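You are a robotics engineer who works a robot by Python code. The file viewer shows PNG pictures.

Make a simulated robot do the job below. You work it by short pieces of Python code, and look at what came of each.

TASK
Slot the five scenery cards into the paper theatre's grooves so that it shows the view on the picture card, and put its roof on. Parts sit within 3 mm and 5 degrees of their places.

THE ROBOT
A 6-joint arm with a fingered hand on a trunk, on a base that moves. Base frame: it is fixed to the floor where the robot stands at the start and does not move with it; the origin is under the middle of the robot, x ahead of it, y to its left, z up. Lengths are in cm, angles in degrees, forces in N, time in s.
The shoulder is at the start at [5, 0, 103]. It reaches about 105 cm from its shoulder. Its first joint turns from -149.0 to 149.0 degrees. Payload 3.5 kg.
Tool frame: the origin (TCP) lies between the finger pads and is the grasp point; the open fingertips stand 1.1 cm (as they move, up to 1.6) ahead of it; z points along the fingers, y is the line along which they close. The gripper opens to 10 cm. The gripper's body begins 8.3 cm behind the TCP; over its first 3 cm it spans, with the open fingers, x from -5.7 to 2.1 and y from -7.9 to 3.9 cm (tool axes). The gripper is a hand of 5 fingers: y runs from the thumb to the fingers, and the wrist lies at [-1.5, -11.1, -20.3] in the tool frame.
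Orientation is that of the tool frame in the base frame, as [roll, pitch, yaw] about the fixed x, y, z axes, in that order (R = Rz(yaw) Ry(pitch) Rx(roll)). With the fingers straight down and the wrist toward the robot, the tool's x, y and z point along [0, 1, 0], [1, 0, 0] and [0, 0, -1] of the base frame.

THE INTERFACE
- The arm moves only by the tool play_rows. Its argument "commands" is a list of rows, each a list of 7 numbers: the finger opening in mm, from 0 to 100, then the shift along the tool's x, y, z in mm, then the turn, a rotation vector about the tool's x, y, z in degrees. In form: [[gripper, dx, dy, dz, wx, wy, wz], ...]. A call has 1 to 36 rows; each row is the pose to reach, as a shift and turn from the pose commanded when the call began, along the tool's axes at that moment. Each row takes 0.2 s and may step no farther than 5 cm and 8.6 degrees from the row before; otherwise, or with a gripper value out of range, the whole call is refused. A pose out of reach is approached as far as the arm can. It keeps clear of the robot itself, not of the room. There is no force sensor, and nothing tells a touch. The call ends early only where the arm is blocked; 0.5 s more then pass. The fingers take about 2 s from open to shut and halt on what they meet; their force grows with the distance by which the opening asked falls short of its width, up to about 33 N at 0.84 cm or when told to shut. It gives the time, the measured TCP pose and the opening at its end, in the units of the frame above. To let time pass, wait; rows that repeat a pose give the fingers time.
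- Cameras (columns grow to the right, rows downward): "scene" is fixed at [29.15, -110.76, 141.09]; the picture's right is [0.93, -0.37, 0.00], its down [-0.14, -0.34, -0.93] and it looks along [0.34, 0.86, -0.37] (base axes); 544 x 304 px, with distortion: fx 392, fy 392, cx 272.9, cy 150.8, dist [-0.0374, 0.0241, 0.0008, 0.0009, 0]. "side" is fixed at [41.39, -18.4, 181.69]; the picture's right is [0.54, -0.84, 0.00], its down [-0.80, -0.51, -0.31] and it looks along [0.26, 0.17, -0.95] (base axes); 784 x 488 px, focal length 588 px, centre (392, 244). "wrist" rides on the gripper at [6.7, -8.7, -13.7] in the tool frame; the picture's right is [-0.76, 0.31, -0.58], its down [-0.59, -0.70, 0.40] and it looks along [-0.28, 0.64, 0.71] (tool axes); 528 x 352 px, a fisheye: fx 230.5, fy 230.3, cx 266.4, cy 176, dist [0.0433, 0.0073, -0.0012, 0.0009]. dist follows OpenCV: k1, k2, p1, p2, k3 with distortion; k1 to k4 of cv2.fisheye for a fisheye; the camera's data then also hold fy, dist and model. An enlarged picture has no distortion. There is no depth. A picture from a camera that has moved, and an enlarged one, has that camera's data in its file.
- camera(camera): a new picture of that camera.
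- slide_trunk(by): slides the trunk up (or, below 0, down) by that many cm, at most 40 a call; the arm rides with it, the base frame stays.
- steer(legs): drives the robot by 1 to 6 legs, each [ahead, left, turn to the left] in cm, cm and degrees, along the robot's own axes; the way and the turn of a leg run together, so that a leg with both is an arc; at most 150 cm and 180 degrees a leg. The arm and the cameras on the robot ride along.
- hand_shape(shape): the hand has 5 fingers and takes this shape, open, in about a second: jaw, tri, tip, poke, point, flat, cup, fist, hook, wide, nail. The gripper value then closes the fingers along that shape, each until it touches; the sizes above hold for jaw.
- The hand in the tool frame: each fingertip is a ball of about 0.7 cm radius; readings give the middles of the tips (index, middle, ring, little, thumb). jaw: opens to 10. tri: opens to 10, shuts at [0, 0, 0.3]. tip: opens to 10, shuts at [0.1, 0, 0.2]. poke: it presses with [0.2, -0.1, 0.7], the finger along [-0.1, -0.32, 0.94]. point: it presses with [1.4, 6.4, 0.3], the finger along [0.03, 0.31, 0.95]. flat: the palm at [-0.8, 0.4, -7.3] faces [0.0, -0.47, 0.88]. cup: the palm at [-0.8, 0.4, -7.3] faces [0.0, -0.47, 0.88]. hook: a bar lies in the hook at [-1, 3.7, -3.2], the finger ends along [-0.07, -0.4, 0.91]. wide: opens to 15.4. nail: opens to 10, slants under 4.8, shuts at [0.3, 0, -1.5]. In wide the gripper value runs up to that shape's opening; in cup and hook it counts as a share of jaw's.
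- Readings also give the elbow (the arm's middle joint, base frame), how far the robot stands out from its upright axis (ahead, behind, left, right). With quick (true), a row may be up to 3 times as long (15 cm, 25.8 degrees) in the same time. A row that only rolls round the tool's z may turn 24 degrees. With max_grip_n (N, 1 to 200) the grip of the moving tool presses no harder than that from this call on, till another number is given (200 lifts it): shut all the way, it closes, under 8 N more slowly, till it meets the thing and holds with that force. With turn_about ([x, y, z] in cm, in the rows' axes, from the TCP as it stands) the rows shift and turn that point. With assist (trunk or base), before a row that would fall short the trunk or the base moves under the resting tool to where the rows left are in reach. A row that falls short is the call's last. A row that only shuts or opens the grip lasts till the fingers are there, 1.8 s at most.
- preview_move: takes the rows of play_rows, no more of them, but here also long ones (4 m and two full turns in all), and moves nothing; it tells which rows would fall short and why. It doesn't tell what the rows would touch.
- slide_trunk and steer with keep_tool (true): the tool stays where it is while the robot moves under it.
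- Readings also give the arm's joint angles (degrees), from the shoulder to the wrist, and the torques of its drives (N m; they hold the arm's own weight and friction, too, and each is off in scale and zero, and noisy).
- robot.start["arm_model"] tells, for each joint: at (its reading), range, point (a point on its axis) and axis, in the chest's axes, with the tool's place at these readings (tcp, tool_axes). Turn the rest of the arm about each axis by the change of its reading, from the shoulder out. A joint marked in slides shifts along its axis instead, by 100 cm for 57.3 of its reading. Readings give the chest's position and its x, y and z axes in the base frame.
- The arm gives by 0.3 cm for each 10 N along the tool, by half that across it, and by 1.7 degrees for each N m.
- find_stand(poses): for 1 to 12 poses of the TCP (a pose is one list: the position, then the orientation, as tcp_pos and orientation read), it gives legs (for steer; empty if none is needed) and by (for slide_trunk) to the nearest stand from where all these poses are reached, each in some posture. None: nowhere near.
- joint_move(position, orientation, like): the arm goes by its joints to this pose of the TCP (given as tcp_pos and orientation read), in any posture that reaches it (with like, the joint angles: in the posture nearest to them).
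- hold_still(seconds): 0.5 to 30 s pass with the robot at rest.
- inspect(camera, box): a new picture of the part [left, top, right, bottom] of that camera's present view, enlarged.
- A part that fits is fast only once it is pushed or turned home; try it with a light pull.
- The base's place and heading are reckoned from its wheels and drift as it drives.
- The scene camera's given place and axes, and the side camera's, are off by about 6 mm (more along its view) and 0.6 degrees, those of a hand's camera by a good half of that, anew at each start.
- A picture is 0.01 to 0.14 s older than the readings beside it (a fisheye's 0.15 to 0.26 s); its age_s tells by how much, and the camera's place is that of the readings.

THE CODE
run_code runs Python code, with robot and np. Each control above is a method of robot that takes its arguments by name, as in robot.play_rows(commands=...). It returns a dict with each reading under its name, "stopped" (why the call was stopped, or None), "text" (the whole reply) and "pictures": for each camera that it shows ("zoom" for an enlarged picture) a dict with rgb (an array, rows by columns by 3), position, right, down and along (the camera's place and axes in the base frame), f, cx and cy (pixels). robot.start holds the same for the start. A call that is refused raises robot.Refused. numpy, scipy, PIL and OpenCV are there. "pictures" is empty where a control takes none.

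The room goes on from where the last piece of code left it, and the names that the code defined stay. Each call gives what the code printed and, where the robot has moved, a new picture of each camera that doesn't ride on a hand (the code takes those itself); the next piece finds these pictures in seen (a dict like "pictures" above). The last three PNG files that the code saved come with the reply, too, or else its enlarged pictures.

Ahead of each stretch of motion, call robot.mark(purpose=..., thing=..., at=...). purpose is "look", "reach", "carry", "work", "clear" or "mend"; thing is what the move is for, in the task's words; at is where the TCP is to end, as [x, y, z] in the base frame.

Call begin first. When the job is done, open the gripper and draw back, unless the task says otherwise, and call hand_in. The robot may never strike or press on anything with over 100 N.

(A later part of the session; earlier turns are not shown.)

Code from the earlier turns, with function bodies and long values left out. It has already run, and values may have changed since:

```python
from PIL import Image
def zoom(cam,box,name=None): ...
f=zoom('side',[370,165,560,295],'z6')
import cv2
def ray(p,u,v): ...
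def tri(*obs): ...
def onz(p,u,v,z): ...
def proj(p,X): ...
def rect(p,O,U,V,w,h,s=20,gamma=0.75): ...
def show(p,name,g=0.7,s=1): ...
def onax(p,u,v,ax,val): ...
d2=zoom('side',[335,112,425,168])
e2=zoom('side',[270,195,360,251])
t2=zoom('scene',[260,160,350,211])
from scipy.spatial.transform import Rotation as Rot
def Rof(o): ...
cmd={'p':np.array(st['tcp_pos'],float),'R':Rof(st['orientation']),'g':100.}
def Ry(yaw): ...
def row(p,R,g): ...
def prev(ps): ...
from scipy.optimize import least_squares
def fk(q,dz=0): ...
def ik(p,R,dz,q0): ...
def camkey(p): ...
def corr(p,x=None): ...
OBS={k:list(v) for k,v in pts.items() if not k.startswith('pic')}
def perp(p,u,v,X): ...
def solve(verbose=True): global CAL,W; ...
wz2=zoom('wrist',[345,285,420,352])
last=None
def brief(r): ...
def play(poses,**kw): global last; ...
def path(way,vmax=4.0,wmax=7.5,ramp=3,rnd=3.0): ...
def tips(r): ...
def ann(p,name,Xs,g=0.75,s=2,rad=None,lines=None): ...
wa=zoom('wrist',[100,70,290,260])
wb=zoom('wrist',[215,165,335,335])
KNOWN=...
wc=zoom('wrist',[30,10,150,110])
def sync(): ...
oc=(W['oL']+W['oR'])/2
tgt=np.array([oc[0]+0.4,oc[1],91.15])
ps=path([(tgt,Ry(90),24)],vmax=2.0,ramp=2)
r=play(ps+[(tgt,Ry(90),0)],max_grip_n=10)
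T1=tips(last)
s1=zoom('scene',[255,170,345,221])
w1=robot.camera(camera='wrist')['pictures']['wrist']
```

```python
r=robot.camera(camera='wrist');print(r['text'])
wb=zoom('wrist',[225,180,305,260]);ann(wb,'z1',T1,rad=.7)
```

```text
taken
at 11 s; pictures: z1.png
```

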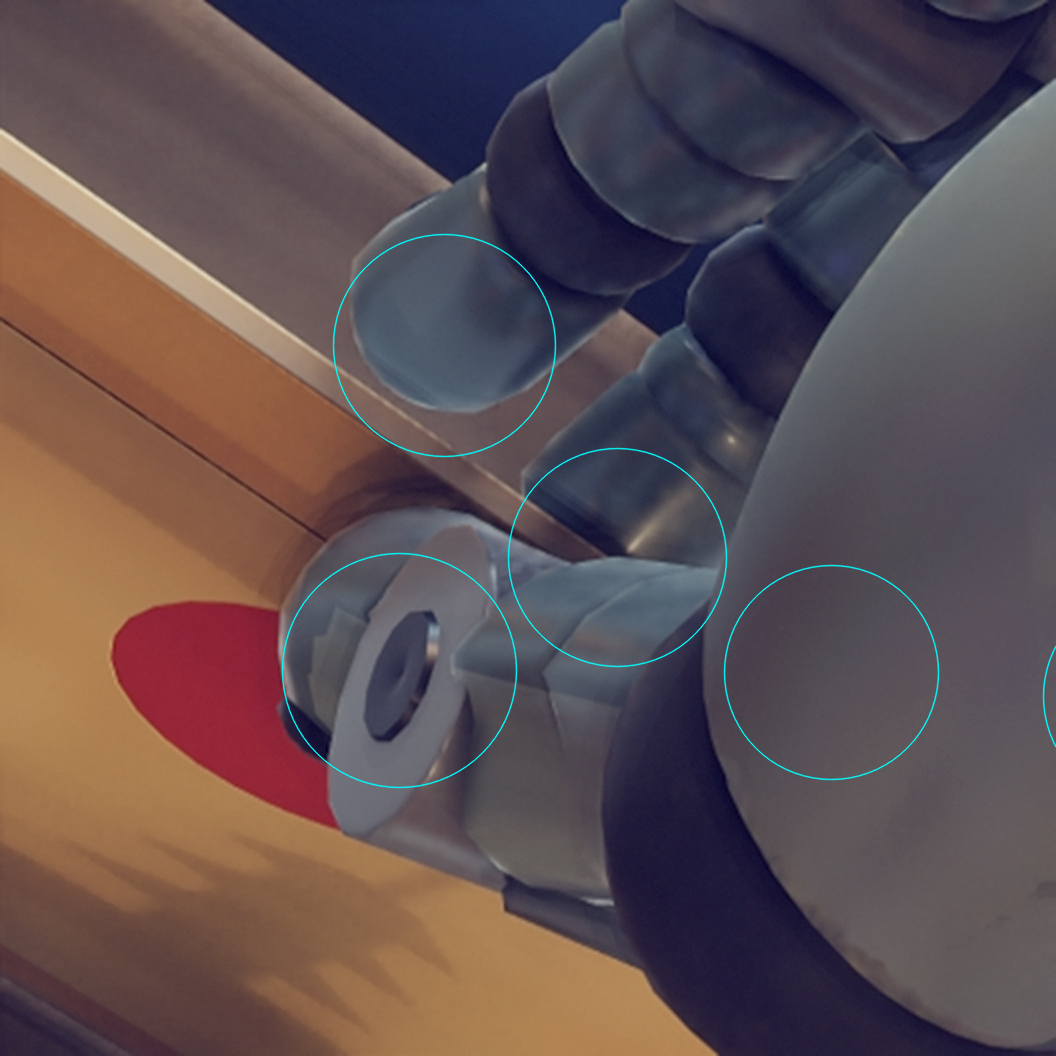

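```python
robot.mark(purpose='reach',thing='sky scenery card',at=[63.9,-31.9,91.15])
p=cmd['p']+[-0.4,0,0]
r=play([(p,Ry(90),0)]*2);print(r['fingertips'])
T1=tips(last)
wb=zoom('wrist',[225,180,305,260]);ann(wb,'z1',T1,rad=.7)
```

```text
t 11.5 tcp [63.89, -31.94, 91.2] [-180.0, 0.0, 90.0] grip 0.33 stopped None q [35.8, 84.9, 0.0, 5.4, 25.6, -55.6, -44.9]
[[0.64, 0.75, 0.13], [-1.07, 0.57, 0.38], [-2.64, 0.59, -0.01], [-4.39, 0.64, -1.25], [0.02, -1.15, 0.34]]
at 11 s; pictures: scene, side, z1.png
```

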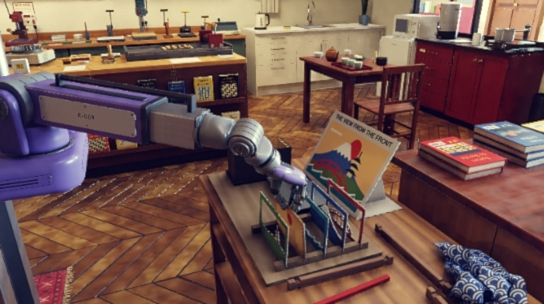

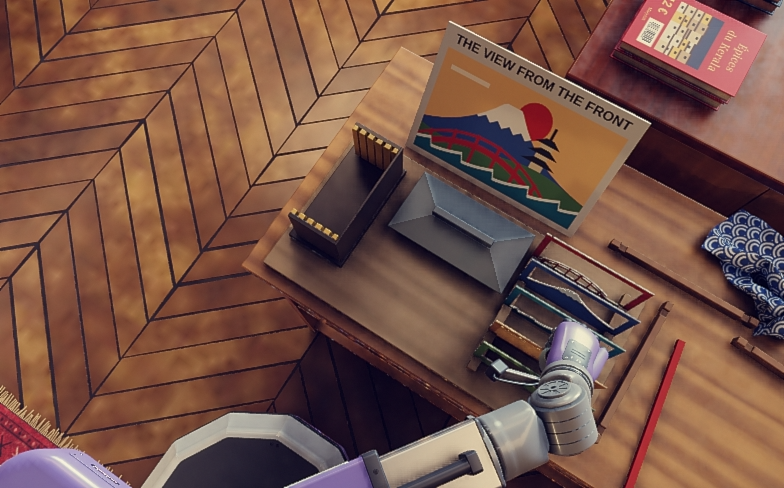

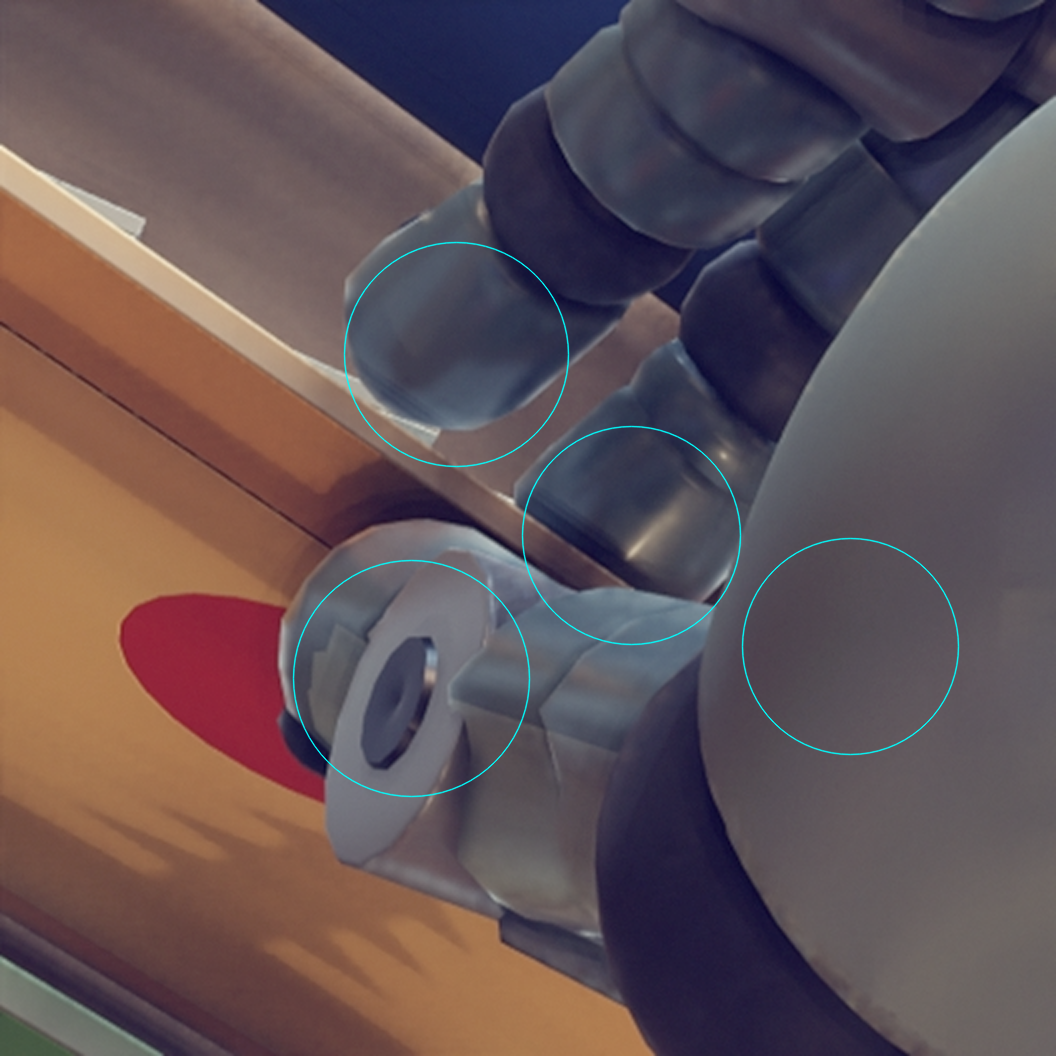

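```python
k1b=zoom('scene',[268,222,358,273]);show(k1b,'z1',s=2)
s1=zoom('scene',[255,170,345,221]);ann(s1,'z2',T1,rad=.7)
w1=robot.camera(camera='wrist')['pictures']['wrist'];ann(w1,'z3',[W[k] for k in W])
```

```text
at 11 s; pictures: z1.png, z2.png, z3.png
```

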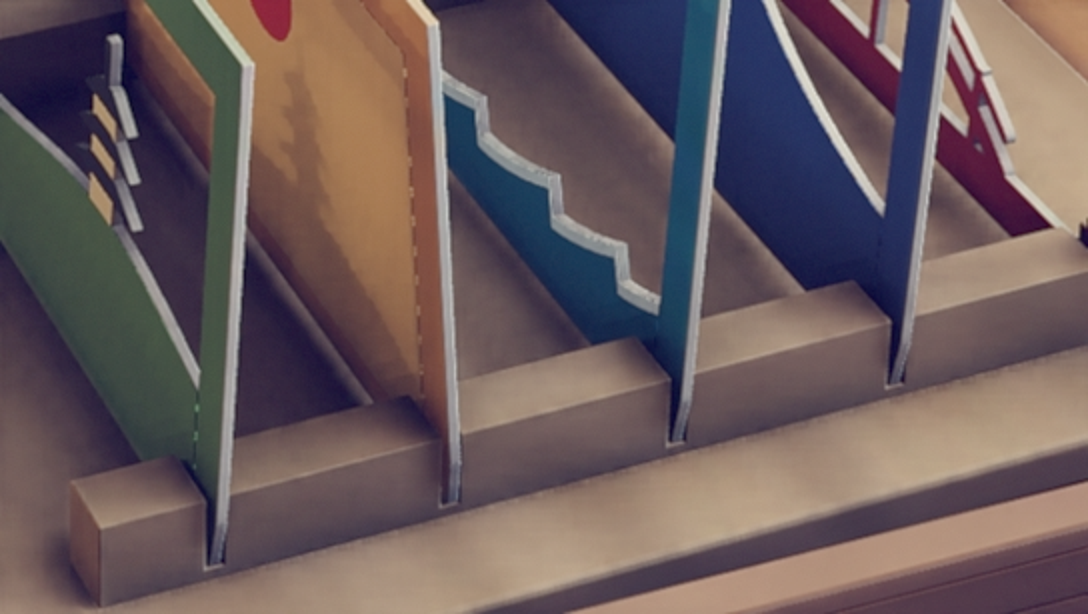

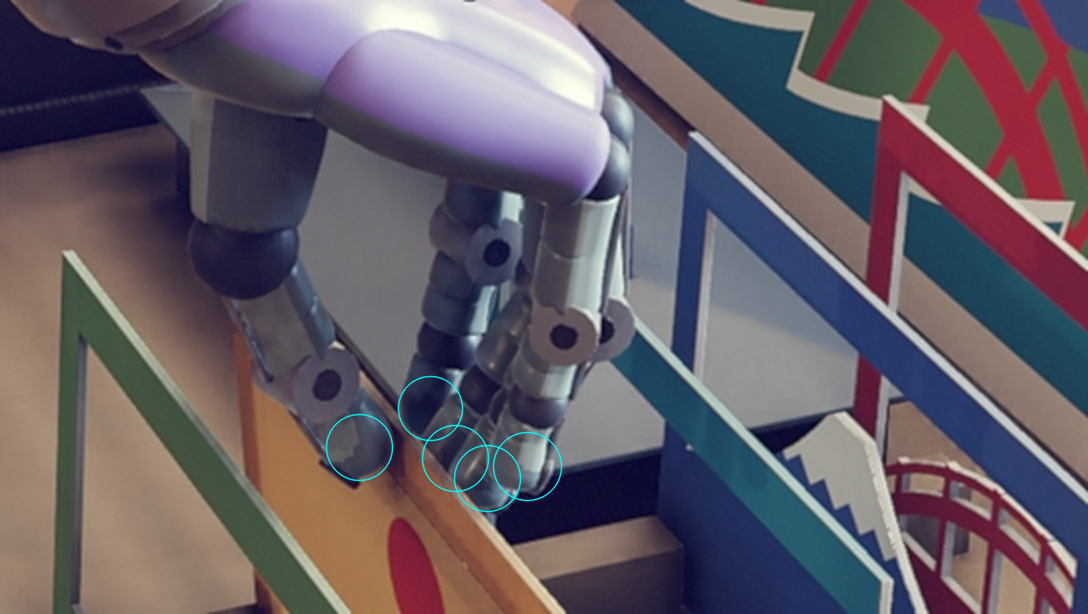

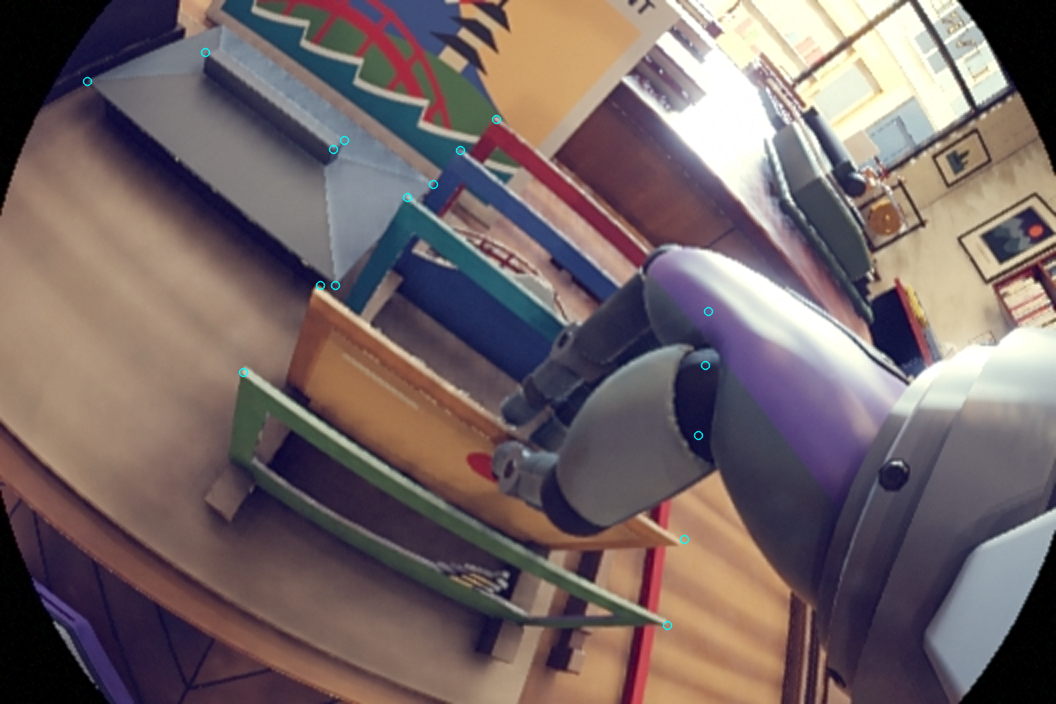

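```python
robot.mark(purpose='carry',thing='sky scenery card',at=[64.4,-31.9,95.0])
p0=cmd['p'].copy()
ps=path([(p0+[0.3,0,0.5],Ry(90),0),(p0+[0.5,0,3.6],Ry(90),0)],vmax=1.2,ramp=2)
r=play(ps);print(r['fingertips'])
T1=tips(last)
s1=zoom('scene',[245,160,365,270]);ann(s1,'z2',T1,rad=.7)
w1=robot.camera(camera='wrist')['pictures']['wrist'];ann(w1,'z3',T1,rad=.7)
```

```text
t 13.2 tcp [64.55, -31.93, 94.9] [-180.0, 0.0, 90.0] grip 0.07 stopped None q [35.5, 88.5, 0.0, 5.5, 24.5, -58.8, -42.7]
[[0.64, 0.99, 0.28], [-1.04, 0.37, 0.42], [-2.79, 0.3, 0.04], [-4.39, 0.64, -1.25], [0.05, -0.52, 0.34]]
at 13 s; pictures: scene, side, z2.png, z3.png
```

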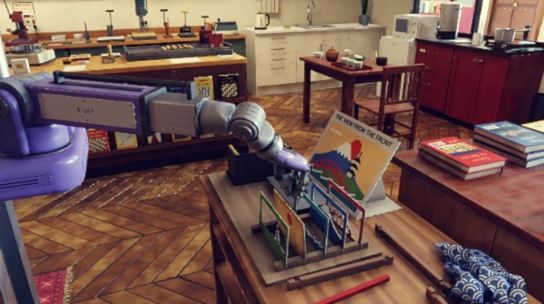

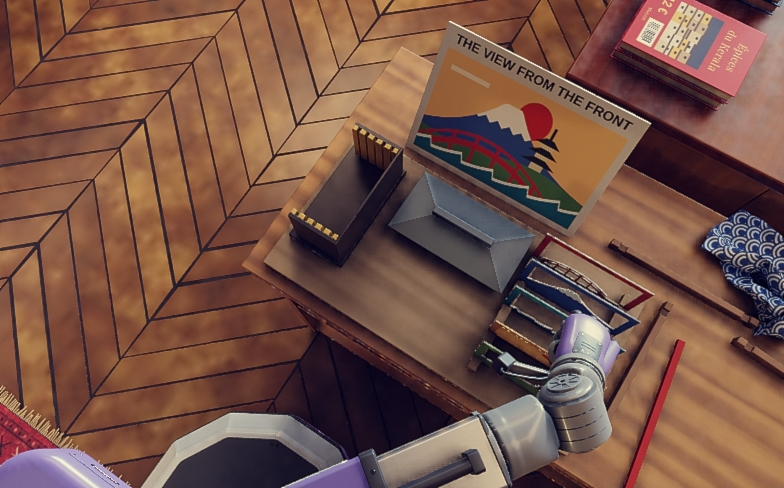

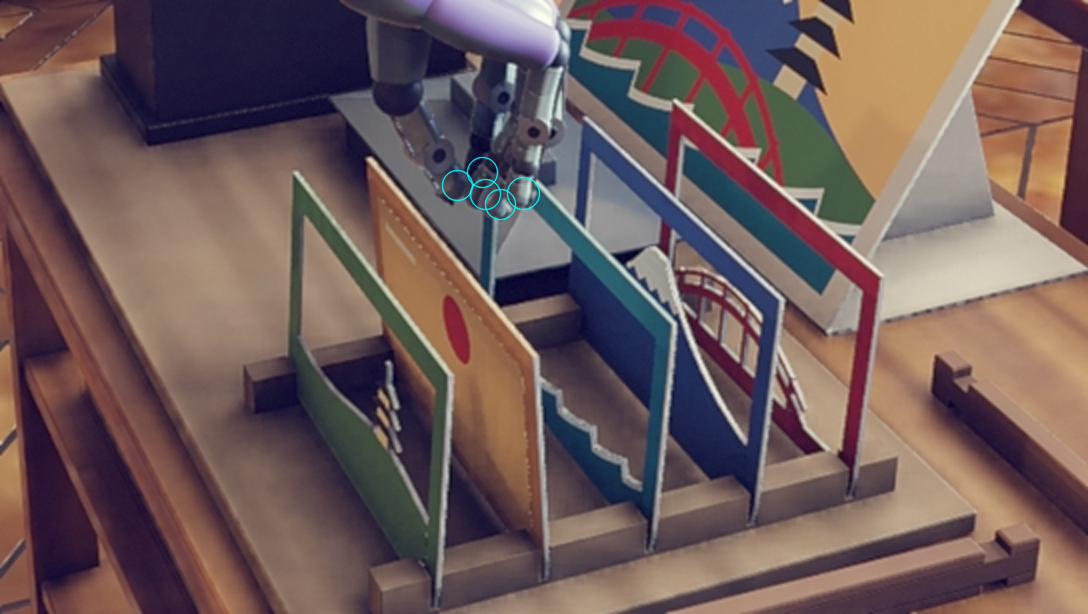

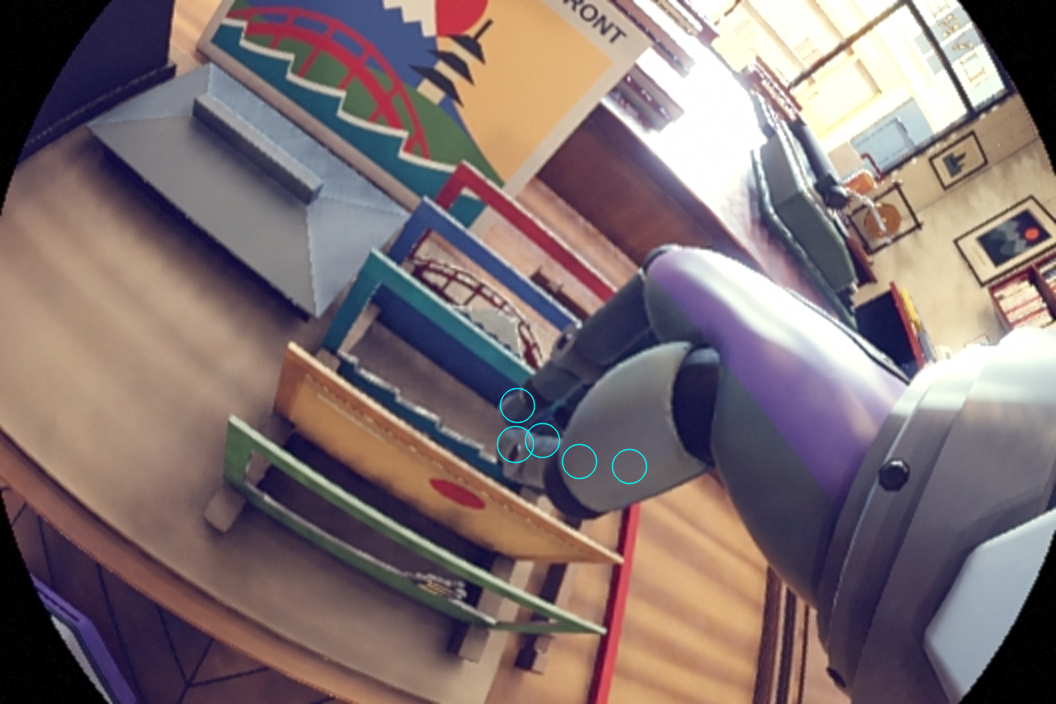

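```python
robot.mark(purpose='mend',thing='sky scenery card',at=[63.9,-31.9,93.6])
r=robot.hand_shape(shape='tri');brief(r);print(r['fingertips']);last=r
cmd['g']=100;sync()
tg=np.array([63.85,-31.9,93.6])
r=play([(cmd['p']+(tg-cmd['p'])*t,Ry(90),24) for t in (0.15,0.3,0.45,0.6,0.75,0.9,1)],max_grip_n=25);print(r['fingertips'])
T1=tips(last)
s1=zoom('scene',[255,160,345,211]);ann(s1,'z1',T1,rad=.7)
w1=robot.camera(camera='wrist')['pictures']['wrist'];ann(w1,'z3',[W[k] for k in W])
```

```text
t 14.1 tcp [64.55, -31.93, 94.89] [-180.0, 0.0, 90.0] grip 10.0 stopped None q [35.5, 88.5, 0.0, 5.5, 24.5, -58.8, -42.8]
[[0.86, 5.29, 0.18], [-0.96, 5.2, 0.61], [-2.31, -1.67, -3.93], [-3.37, -1.5, -4.32], [-0.04, -5.41, 0.48]]
t 16.0 tcp [63.76, -31.86, 93.33] [-180.0, 0.0, 90.0] grip 2.47 stopped None q [35.8, 87.1, 0.0, 5.2, 25.0, -57.7, -43.7]
[[0.89, 1.97, 0.36], [-0.92, 1.89, 0.42], [-2.44, -1.7, -4.06], [-3.42, -1.65, -4.75], [0.03, -2.19, 0.35]]
at 16 s; pictures: scene, side, z1.png, z3.png
```

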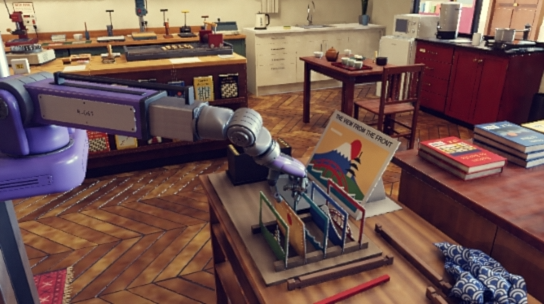

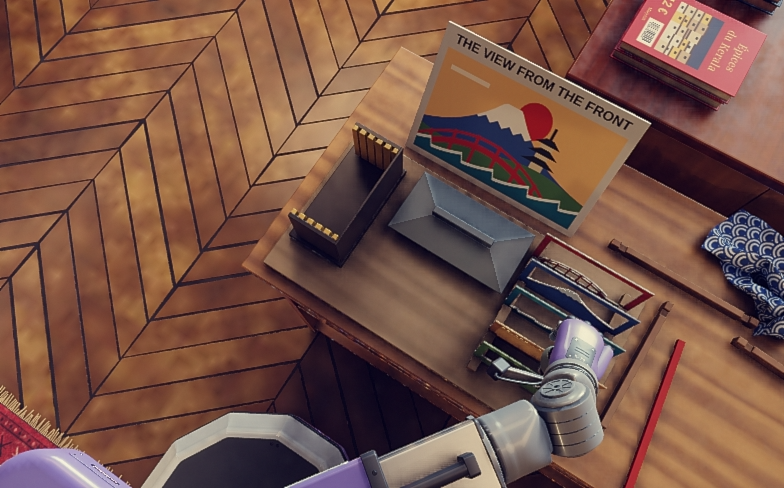

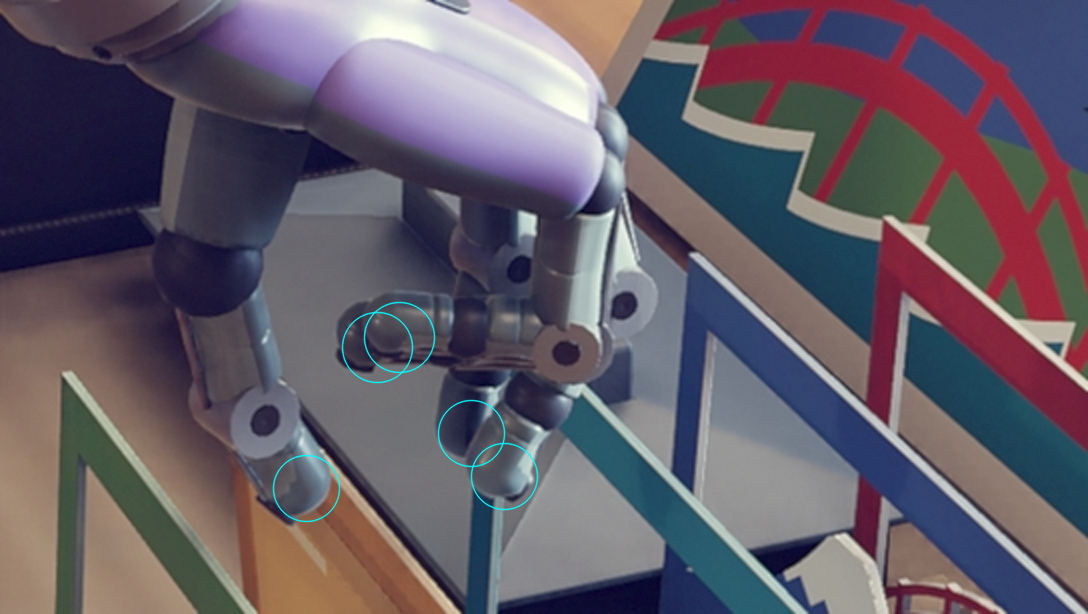

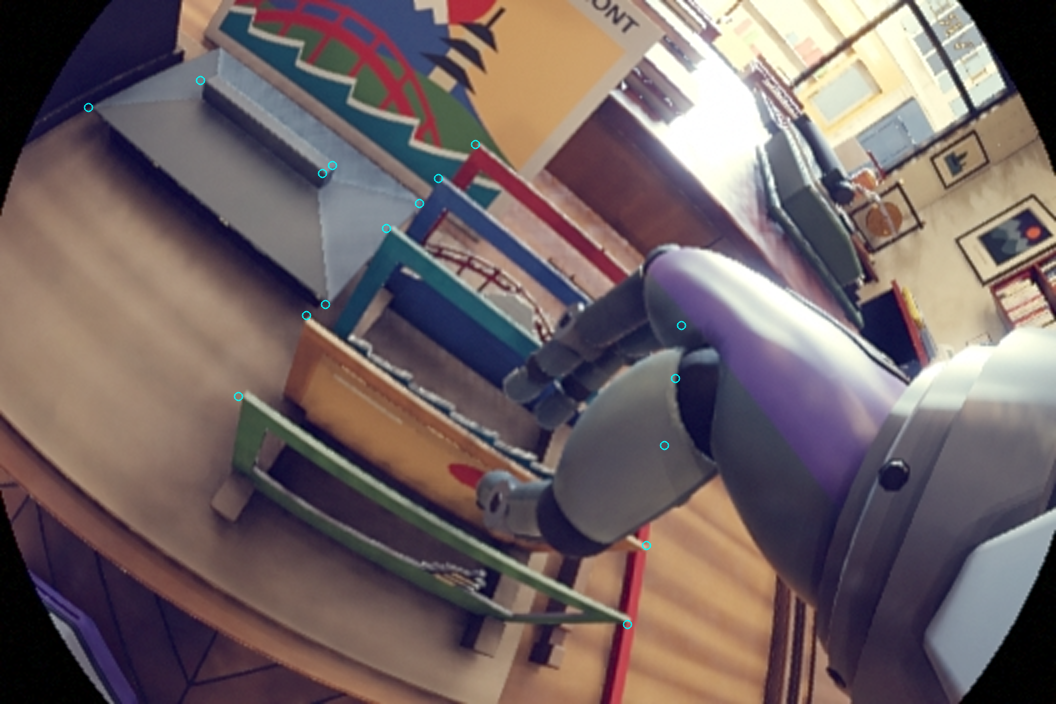

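```python
k1c=zoom('scene',[268,222,358,273]);show(k1c,'z2',s=2)
tg=np.array([63.85,-31.9,90.8])
robot.mark(purpose='mend',thing='sky scenery card',at=list(map(float,tg)))
ps=path([(tg,Ry(90),20)],vmax=1.6,ramp=2)
r=play(ps+[(tg,Ry(90),0)]*2,max_grip_n=25);print(r['fingertips'])
T1=tips(last)
s1=zoom('scene',[255,170,345,221]);ann(s1,'z1',T1,rad=.7)
wb=zoom('wrist',[225,180,305,260]);ann(wb,'z3',T1,rad=.7)
```

```text
t 19.0 tcp [63.72, -31.98, 90.58] [-180.0, 0.0, 89.9] grip 0.01 stopped None q [35.8, 84.4, 0.0, 5.3, 25.8, -55.1, -45.1]
[[1.01, 0.38, 0.09], [-0.83, 0.41, 0.26], [-2.33, -1.94, -4.8], [-3.17, -1.77, -5.64], [0.09, -0.73, 0.19]]
at 19 s; pictures: scene, side, z2.png, z1.png, z3.png
```

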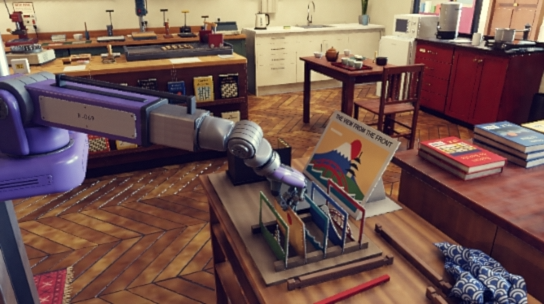

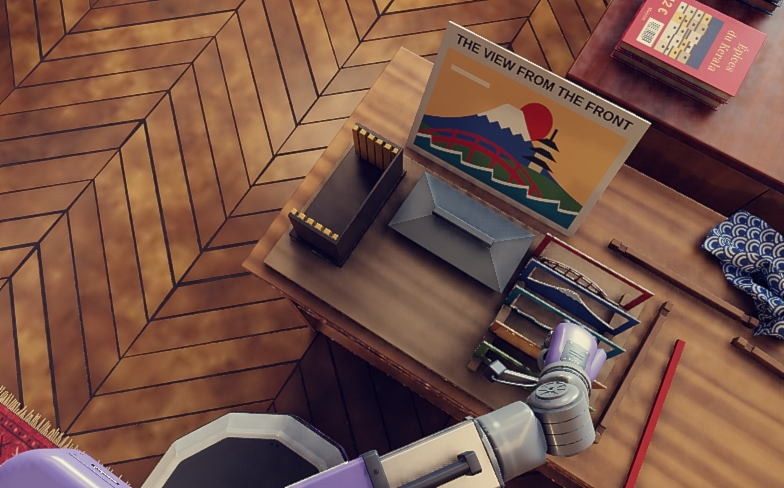

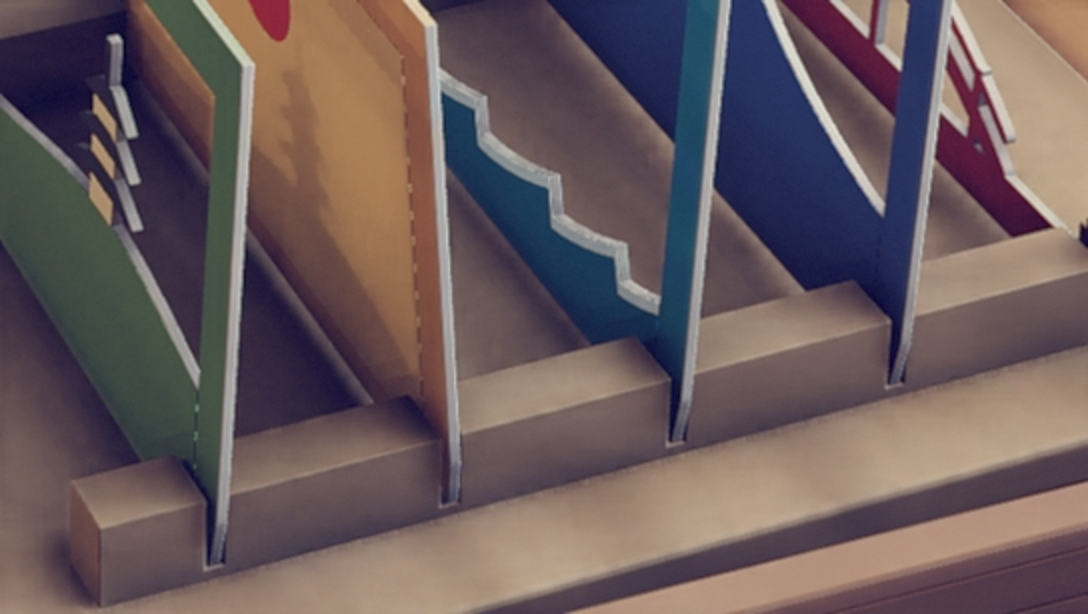

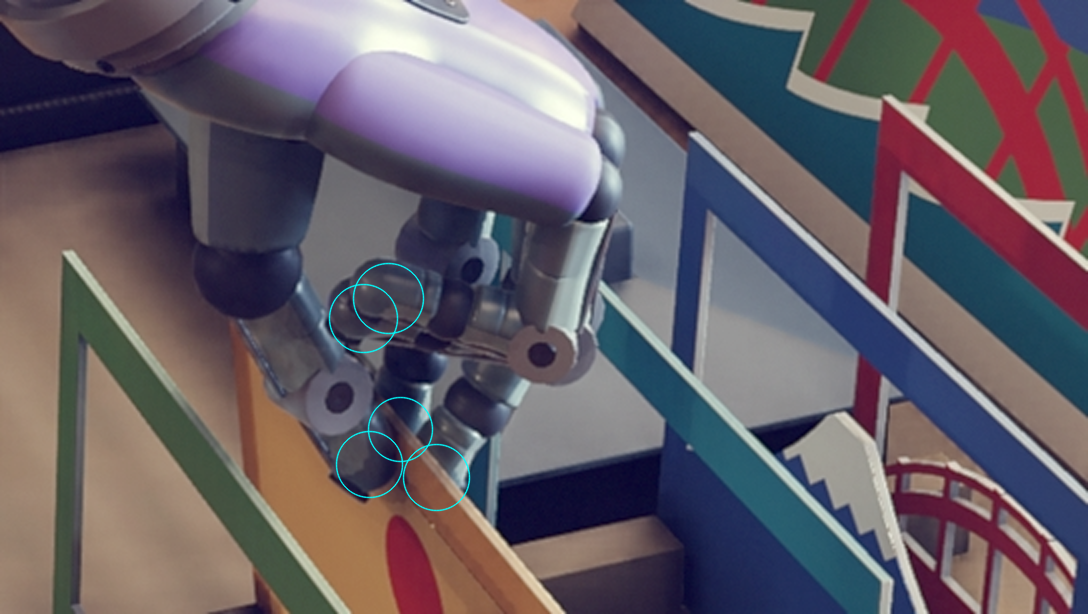

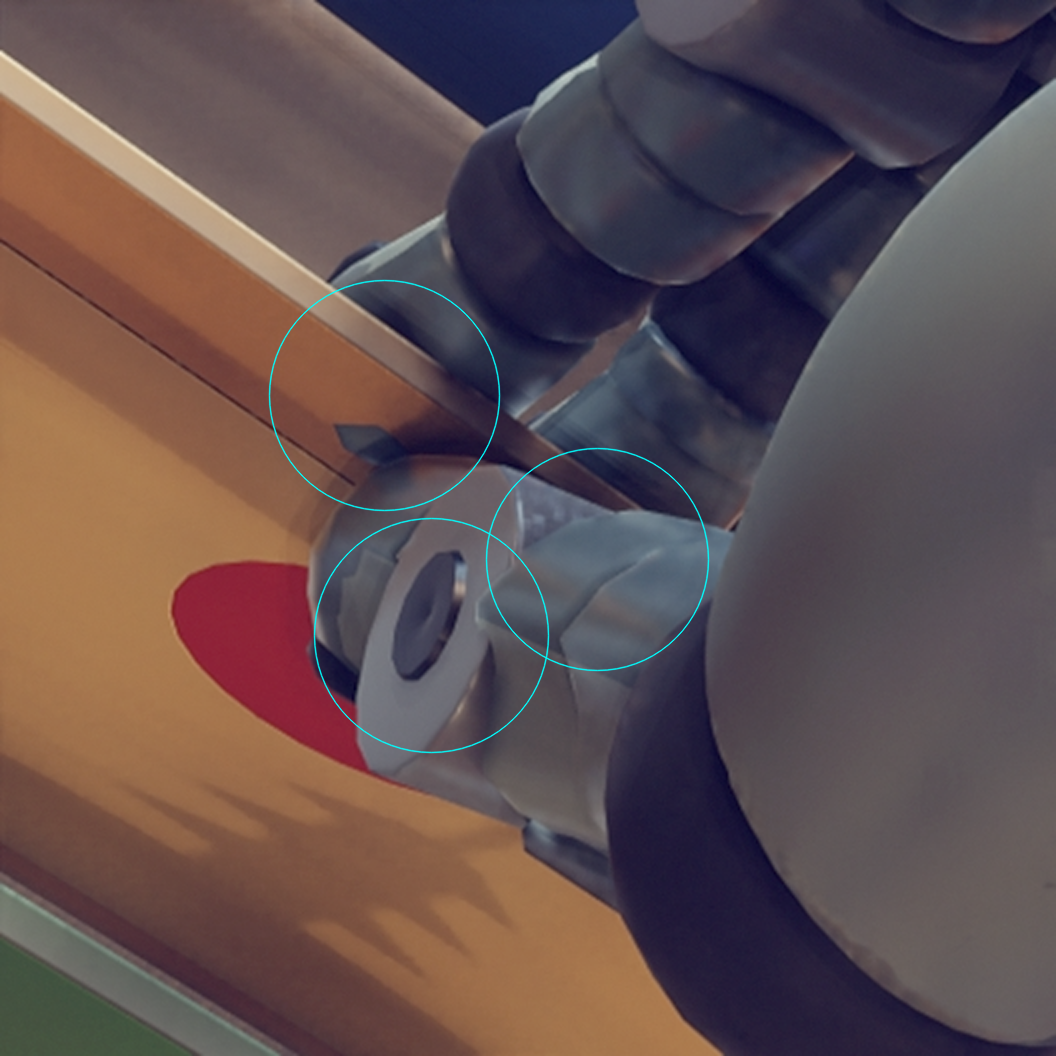

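```python
robot.mark(purpose='carry',thing='sky scenery card',at=[64.6,-31.9,105.0])
p0=cmd['p'].copy()
ps=path([(p0+[0.5,0,1.5],Ry(90),0),(p0+[0.9,0,4],Ry(90),0),(p0+[0.9,0,14.4],Ry(90),0)],vmax=2.5,ramp=4,rnd=1)
r=play(ps);print(r['fingertips'])
T1=tips(last)
s1=zoom('scene',[235,115,375,235]);ann(s1,'z2',T1,rad=.7)
w1=robot.camera(camera='wrist')['pictures']['wrist'];ann(w1,'z3',T1,rad=.7)
```

```text
t 21.5 tcp [64.59, -31.97, 105.14] [-180.0, 0.0, 90.0] grip 0.04 stopped None q [35.5, 98.7, 0.0, 5.9, 22.4, -68.2, -38.2]
[[0.48, 0.48, 0.07], [-0.98, 0.3, 0.19], [-2.31, -1.91, -5.46], [-3.22, -1.74, -6.23], [0.04, -0.77, 0.21]]
at 21 s; pictures: scene, side, z2.png, z3.png
```

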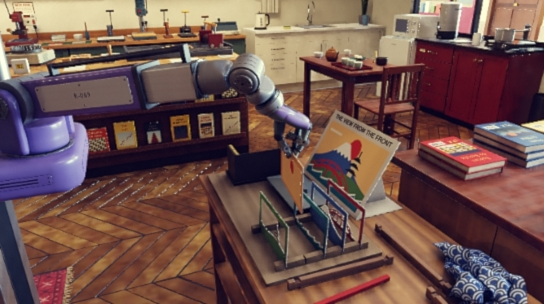

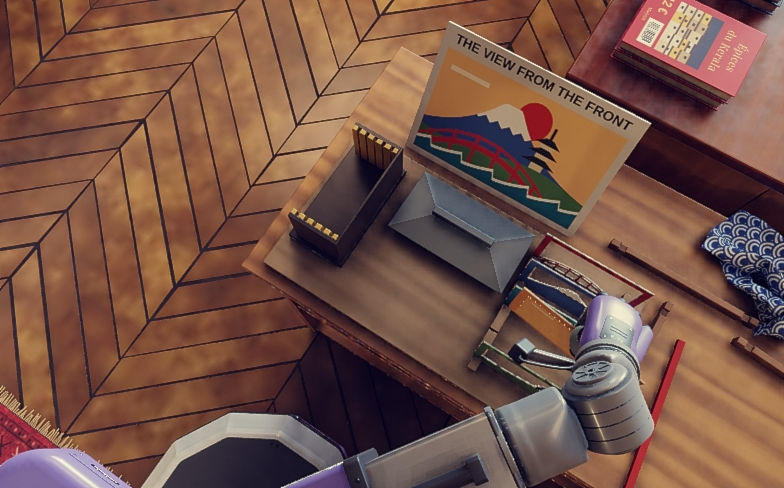

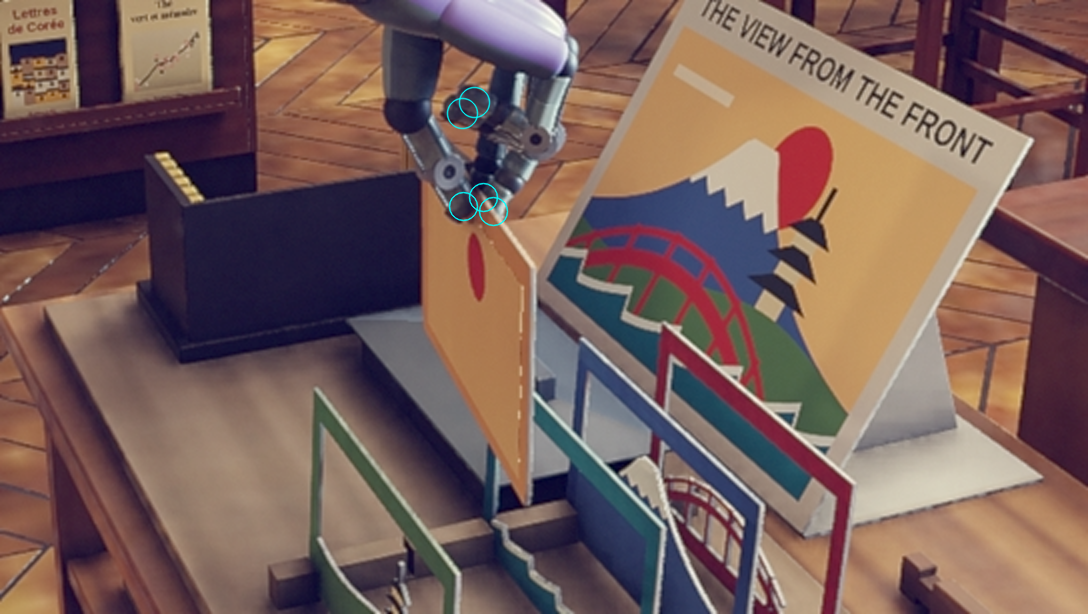

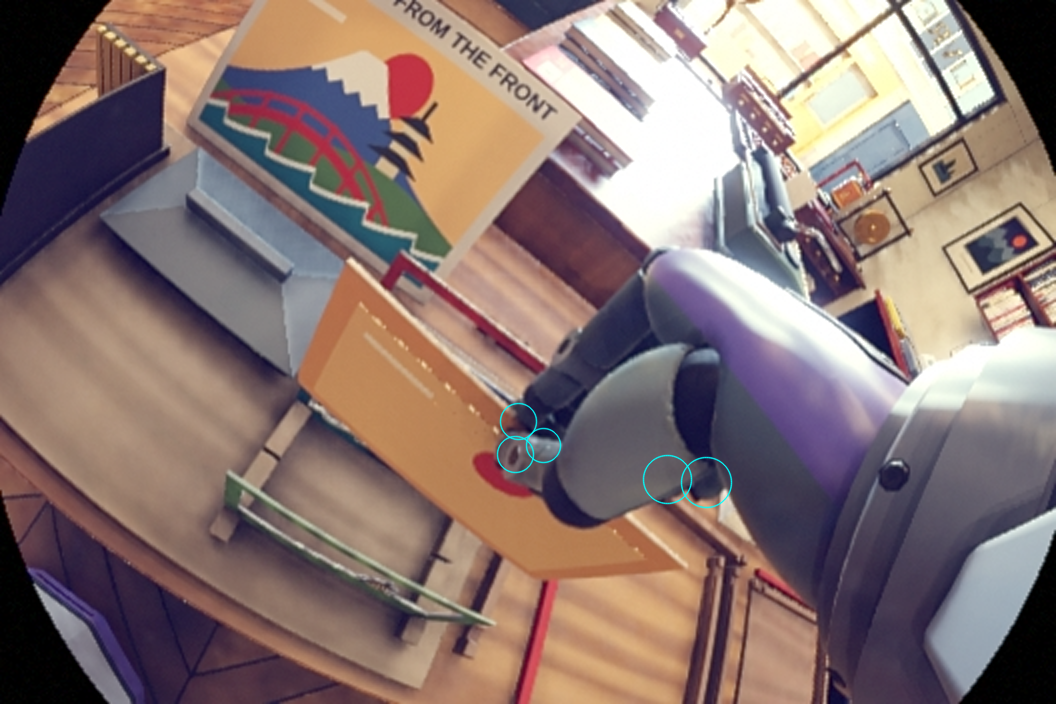

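```python
SIZE={'side':(784,488),'scene':(544,304),'wrist':(528,352)}
def base(cam):
    return robot.camera(camera=cam)['pictures'][cam]
TS=300
class Tiles:
    def __init__(s,items,name,half=1.5,cols=4,g=0.7,lines=None):
        s.t=[];s.cols=cols;ims=[];B={}
        for cam,X,lab in items:
            if cam not in B: B[cam]=base(cam)
            u,v=proj(corr(B[cam]),X)[0];Wd,H=SIZE[cam]
            hw=np.clip(half*B[cam]['f']/np.linalg.norm(X-B[cam]['position'])*1.3,12,60)
            box=[int(max(0,u-hw)),int(max(0,v-hw)),int(min(Wd,u+hw)),int(min(H,v+hw))]
            p=zoom(cam,box);c=corr(p);u,v=proj(c,X)[0]
            k=(TS/2)/(half*p['f']/((X-c['position'])@c['along']))
            M=np.array([[k,0,TS/2-k*u],[0,k,TS/2-k*v]])
            im=cv2.warpAffine((255*(p['rgb']/255.)**g).astype(np.uint8),M,(TS,TS),flags=cv2.INTER_CUBIC)
            q=dict(p);q['rgb']=im.copy();q['f']=p['f']*k;q['cx']=p['cx']*k+M[0,2];q['cy']=p['cy']*k+M[1,2]
            for L in (lines or []):
                qq=proj(corr(q),np.array(L))
                cv2.polylines(im,[np.round(np.clip(qq,-1e5,1e5)*16).astype(np.int32)],False,(0,255,255),1,cv2.LINE_AA,4)
            if not lines: cv2.circle(im,(TS//2,TS//2),3,(0,255,255),1,cv2.LINE_AA)
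            cv2.putText(im,cam+' '+lab,(4,14),0,0.45,(255,255,255),1,cv2.LINE_AA);im[-1]=0;im[:,-1]=0
            s.t.append((q,lab));ims.append(im)
        while len(ims)%cols: ims.append(np.zeros((TS,TS,3),np.uint8))
        Image.fromarray(np.vstack([np.hstack(ims[i:i+cols]) for i in range(0,len(ims),cols)])).save(name+'.png')
    def ob(s,u,v):
        q,lab=s.t[int(v//TS)*s.cols+int(u//TS)];return lab,(q,u%TS,v%TS)
CW,CH,CT=18.9,11.7,0.25
# card frame = tool-like: x along the top edge (to the picture's left), y front->back, z down; origin top middle
CM={'TL':[CW/2,0,0],'TR':[-CW/2,0,0],'BL':[CW/2-.3,0,CH],'BR':[-CW/2+.3,0,CH],'SL':[CW/2,0,CH-1.15],'SR':[-CW/2,0,CH-1.15]}
CM={k:np.array(v,float) for k,v in CM.items()}
def fitcard(obs,pose0):
    def fn(x):
        R=pose0[1]@Rot.from_rotvec(x[3:],degrees=True).as_matrix();p=pose0[0]+x[:3]
        return np.concatenate([perp(corr(q),u,v,p+R@(CM[l] if isinstance(l,str) else np.array(l))) for l,(q,u,v) in obs]+[x*1e-3])
    s=least_squares(fn,np.zeros(6));x=s.x
    print('res',np.linalg.norm(s.fun[:-6].reshape(-1,3),axis=1))
    return pose0[0]+x[:3],pose0[1]@Rot.from_rotvec(x[3:],degrees=True).as_matrix()
def tool(r=None):
    r=r or last;return np.array(r['tcp_pos'],float),Rof(r['orientation'])
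def rel(card,t):
    o=t[1].T@(card[0]-t[0]);Rr=t[1].T@card[1];print('in hand',o,Rot.from_matrix(Rr).as_rotvec(degrees=True));return o,Rr
def app(t,h): return t[0]+t[1]@h[0],t[1]@h[1]
t=tool()
card=fitcard([('TL',(w1,350/2,260/2)),('TR',(w1,687/2,567/2)),('SL',(w1,299/2,383/2)),('SR',(w1,540/2,577/2)),('TR',(s1,533/2,268/2)),('BR',(s1,528/2,503/2)),('SL',(s1,423/2,322/2))],(t[0]+[0,0,.8],t[1]))
H=rel(card,t)
def cpt(card,l): return card[0]+card[1]@CM[l]
tl=Tiles([('wrist',cpt(card,l),l) for l in ['TL','TR','SL','SR']]+[('scene',cpt(card,l),l) for l in ['TR','BR','SL']]+[('side',cpt(card,'TL'),'TL')],'z1')
```

```text
res [0.31 0.23 0.31 0.51 0.17 0.23 0.22]
in hand [-0.01 -0.05 -0.37] [ 1.36 -1.91  8.67]
at 21 s; pictures: z1.png
```

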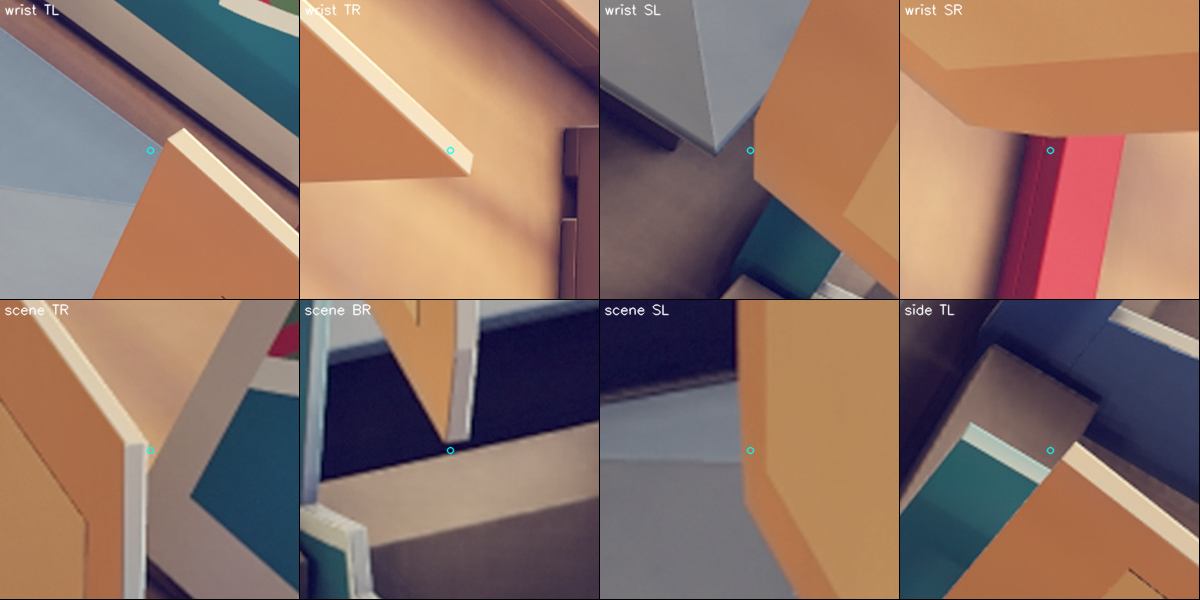

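```python
def setcm(CW,CH,cx_,cz,CT=0.25):
    global CM
    b={'TL':[CW/2,0,0],'TR':[-CW/2,0,0],'BL':[CW/2-cx_,0,CH],'BR':[-CW/2+cx_,0,CH],'SL':[CW/2,0,CH-cz],'SR':[-CW/2,0,CH-cz]}
    CM={}
    for k,v in b.items():
        CM[k]=np.array(v,float);CM[k+'f']=CM[k]+[0,-CT/2,0];CM[k+'b']=CM[k]+[0,CT/2,0]
def picks(tl,d): return [(l,tl.ob(u,v)[1]) for l,u,v in d]
ob=picks(tl,[('TLf',168,139),('TLb',184,128),('TRf',470,175),('TRb',473,155),('SLf',755,115),('BLf',754,179),('SRf',1055,136),('BRf',968,124),('TRf',126,443),('TRb',146,443),('BRf',447,441),('BRb',467,440),('SRf',456,349),('BLf',745,503),('TLf',1062,458),('TLb',1076,442)])
def fn(x):
    setcm(*x[6:11]);R=card[1]@Rot.from_rotvec(x[3:6],degrees=True).as_matrix();p=card[0]+x[:3]
    r=[]
    for l,(q,u,v) in ob:
        r.append(perp(corr(q),u,v,p+R@CM[l]+(x[11:14] if camkey(q)==2 else 0)))
    return np.concatenate(r+[x[11:14]*.3])
s=least_squares(fn,np.r_[np.zeros(6),18.9,11.7,.4,1.2,.25,0,0,0]);print(s.x,np.linalg.norm(s.fun.reshape(-1,3),axis=1))
fn(s.x);card=fitcard(ob,card);H=rel(card,tool());print([cpt(card,l) for l in('BL','BR')])
# grooves from the earlier side zooms, at the wall top height
ZT=90.63
for nm,p,x0 in (('far',d2,83.5),('near',e2,64)):
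    for px in ([211,345,478,611.5,745.5] if nm=='far' else [216.5,350,483.5,616.5,750]):
        Xo=np.array([80.86 if nm=='far' else 61.84,16-px/80,92.1]);u,v=proj(p,Xo)[0]
        print(nm,onz(corr(p),u,v,ZT))
```

```text
[-0.18 -0.13  0.43 -1.21  1.55 -0.   18.94 11.81  0.23  1.22  0.21  0.12 -0.07 -0.08] [0.04 0.03 0.02 0.01 0.03 0.03 0.04 0.04 0.04 0.05 0.   0.02 0.03 0.04 0.05 0.06 0.05]
res [0.07 0.07 0.07 0.07 0.04 0.07 0.09 0.09 0.08 0.08 0.04 0.05 0.05 0.09 0.01 0.02]
in hand [-0.15 -0.19 -0.79] [-0.01 -0.48  8.71]
[array([ 65.8 , -23.08,  94.05]), array([ 63.  , -41.35,  94.2 ])]
far [80.68 14.14 90.63]
far [80.67 12.43 90.63]
far [80.67 10.74 90.63]
far [80.66  9.04 90.63]
far [80.65  7.33 90.63]
near [61.36 14.18 90.63]
near [61.35 12.48 90.63]
near [61.35 10.78 90.63]
near [61.34  9.08 90.63]
near [61.33  7.38 90.63]
at 21 s; pictures: none, as the robot has not moved
```

```python
setcm(18.9,11.8,0.25,1.2,0.23)
cmd['p']=cmd['p']+[-0.13,-0.04,-0.15]
GY=[14.16,12.46,10.76,9.06,7.36];GX=71.0
def toolfor(cardpose,H):
    R=cardpose[1]@H[1].T;return np.array(cardpose[0])-R@H[0],R
def over(i,zb,yaw=0): return np.array([GX,GY[i],zb+11.8]),Ry(yaw)
pa,Ra=toolfor(over(4,94.0),H);pb,Rb=toolfor(over(4,91.6),H)
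ps=path([(pa,Ra,0),(pb,Rb,0)],vmax=4.0,wmax=7.5,ramp=4,rnd=4)
print(len(ps),pb,Rot.from_matrix(Rb).as_euler('xyz',degrees=True))
print(robot.preview_move(commands=[row(*p) for p in ps])['text'])
robot.mark(purpose='carry',thing='sky scenery card',at=list(map(float,pb)))
r=play(ps);print(r['fingertips'])
card=app(tool(),H)
w1=base('wrist');ann(w1,'z2',[cpt(card,l) for l in ('TL','TR','BL','BR')]+[W[k] for k in W if k.startswith('th')])
tl=Tiles([('wrist',cpt(card,l),l) for l in ['TL','TR','BL','BR']]+[('scene',cpt(card,l),l) for l in ['TL','TR','BL','BR']]+[('side',cpt(card,l),l) for l in ['TL','TR','BL','BR']],'z1',half=2)
```

```text
16 [ 71.18   7.2  102.61] [179.97  -0.48   8.71]
every row is in reach
fingertips at the last pose, as now bent (base frame): [[71.8, 6.8, 102.6], [70.4, 6.8, 102.4], [68.6, 8.7, 108.2], [67.8, 8.4, 108.9], [71.1, 7.9, 102.5]]
t 25.6 tcp [71.2, 7.28, 102.66] [-179.8, -0.3, 8.9] grip 0.07 stopped None q [-16.2, 95.9, 0.0, 9.2, -37.2, -98.2, 93.0]
[[0.48, 0.48, 0.07], [-0.97, 0.33, 0.29], [-2.31, -1.91, -5.46], [-3.22, -1.74, -6.23], [-0.13, -0.71, 0.2]]
at 26 s; pictures: scene, side, z2.png, z1.png
```

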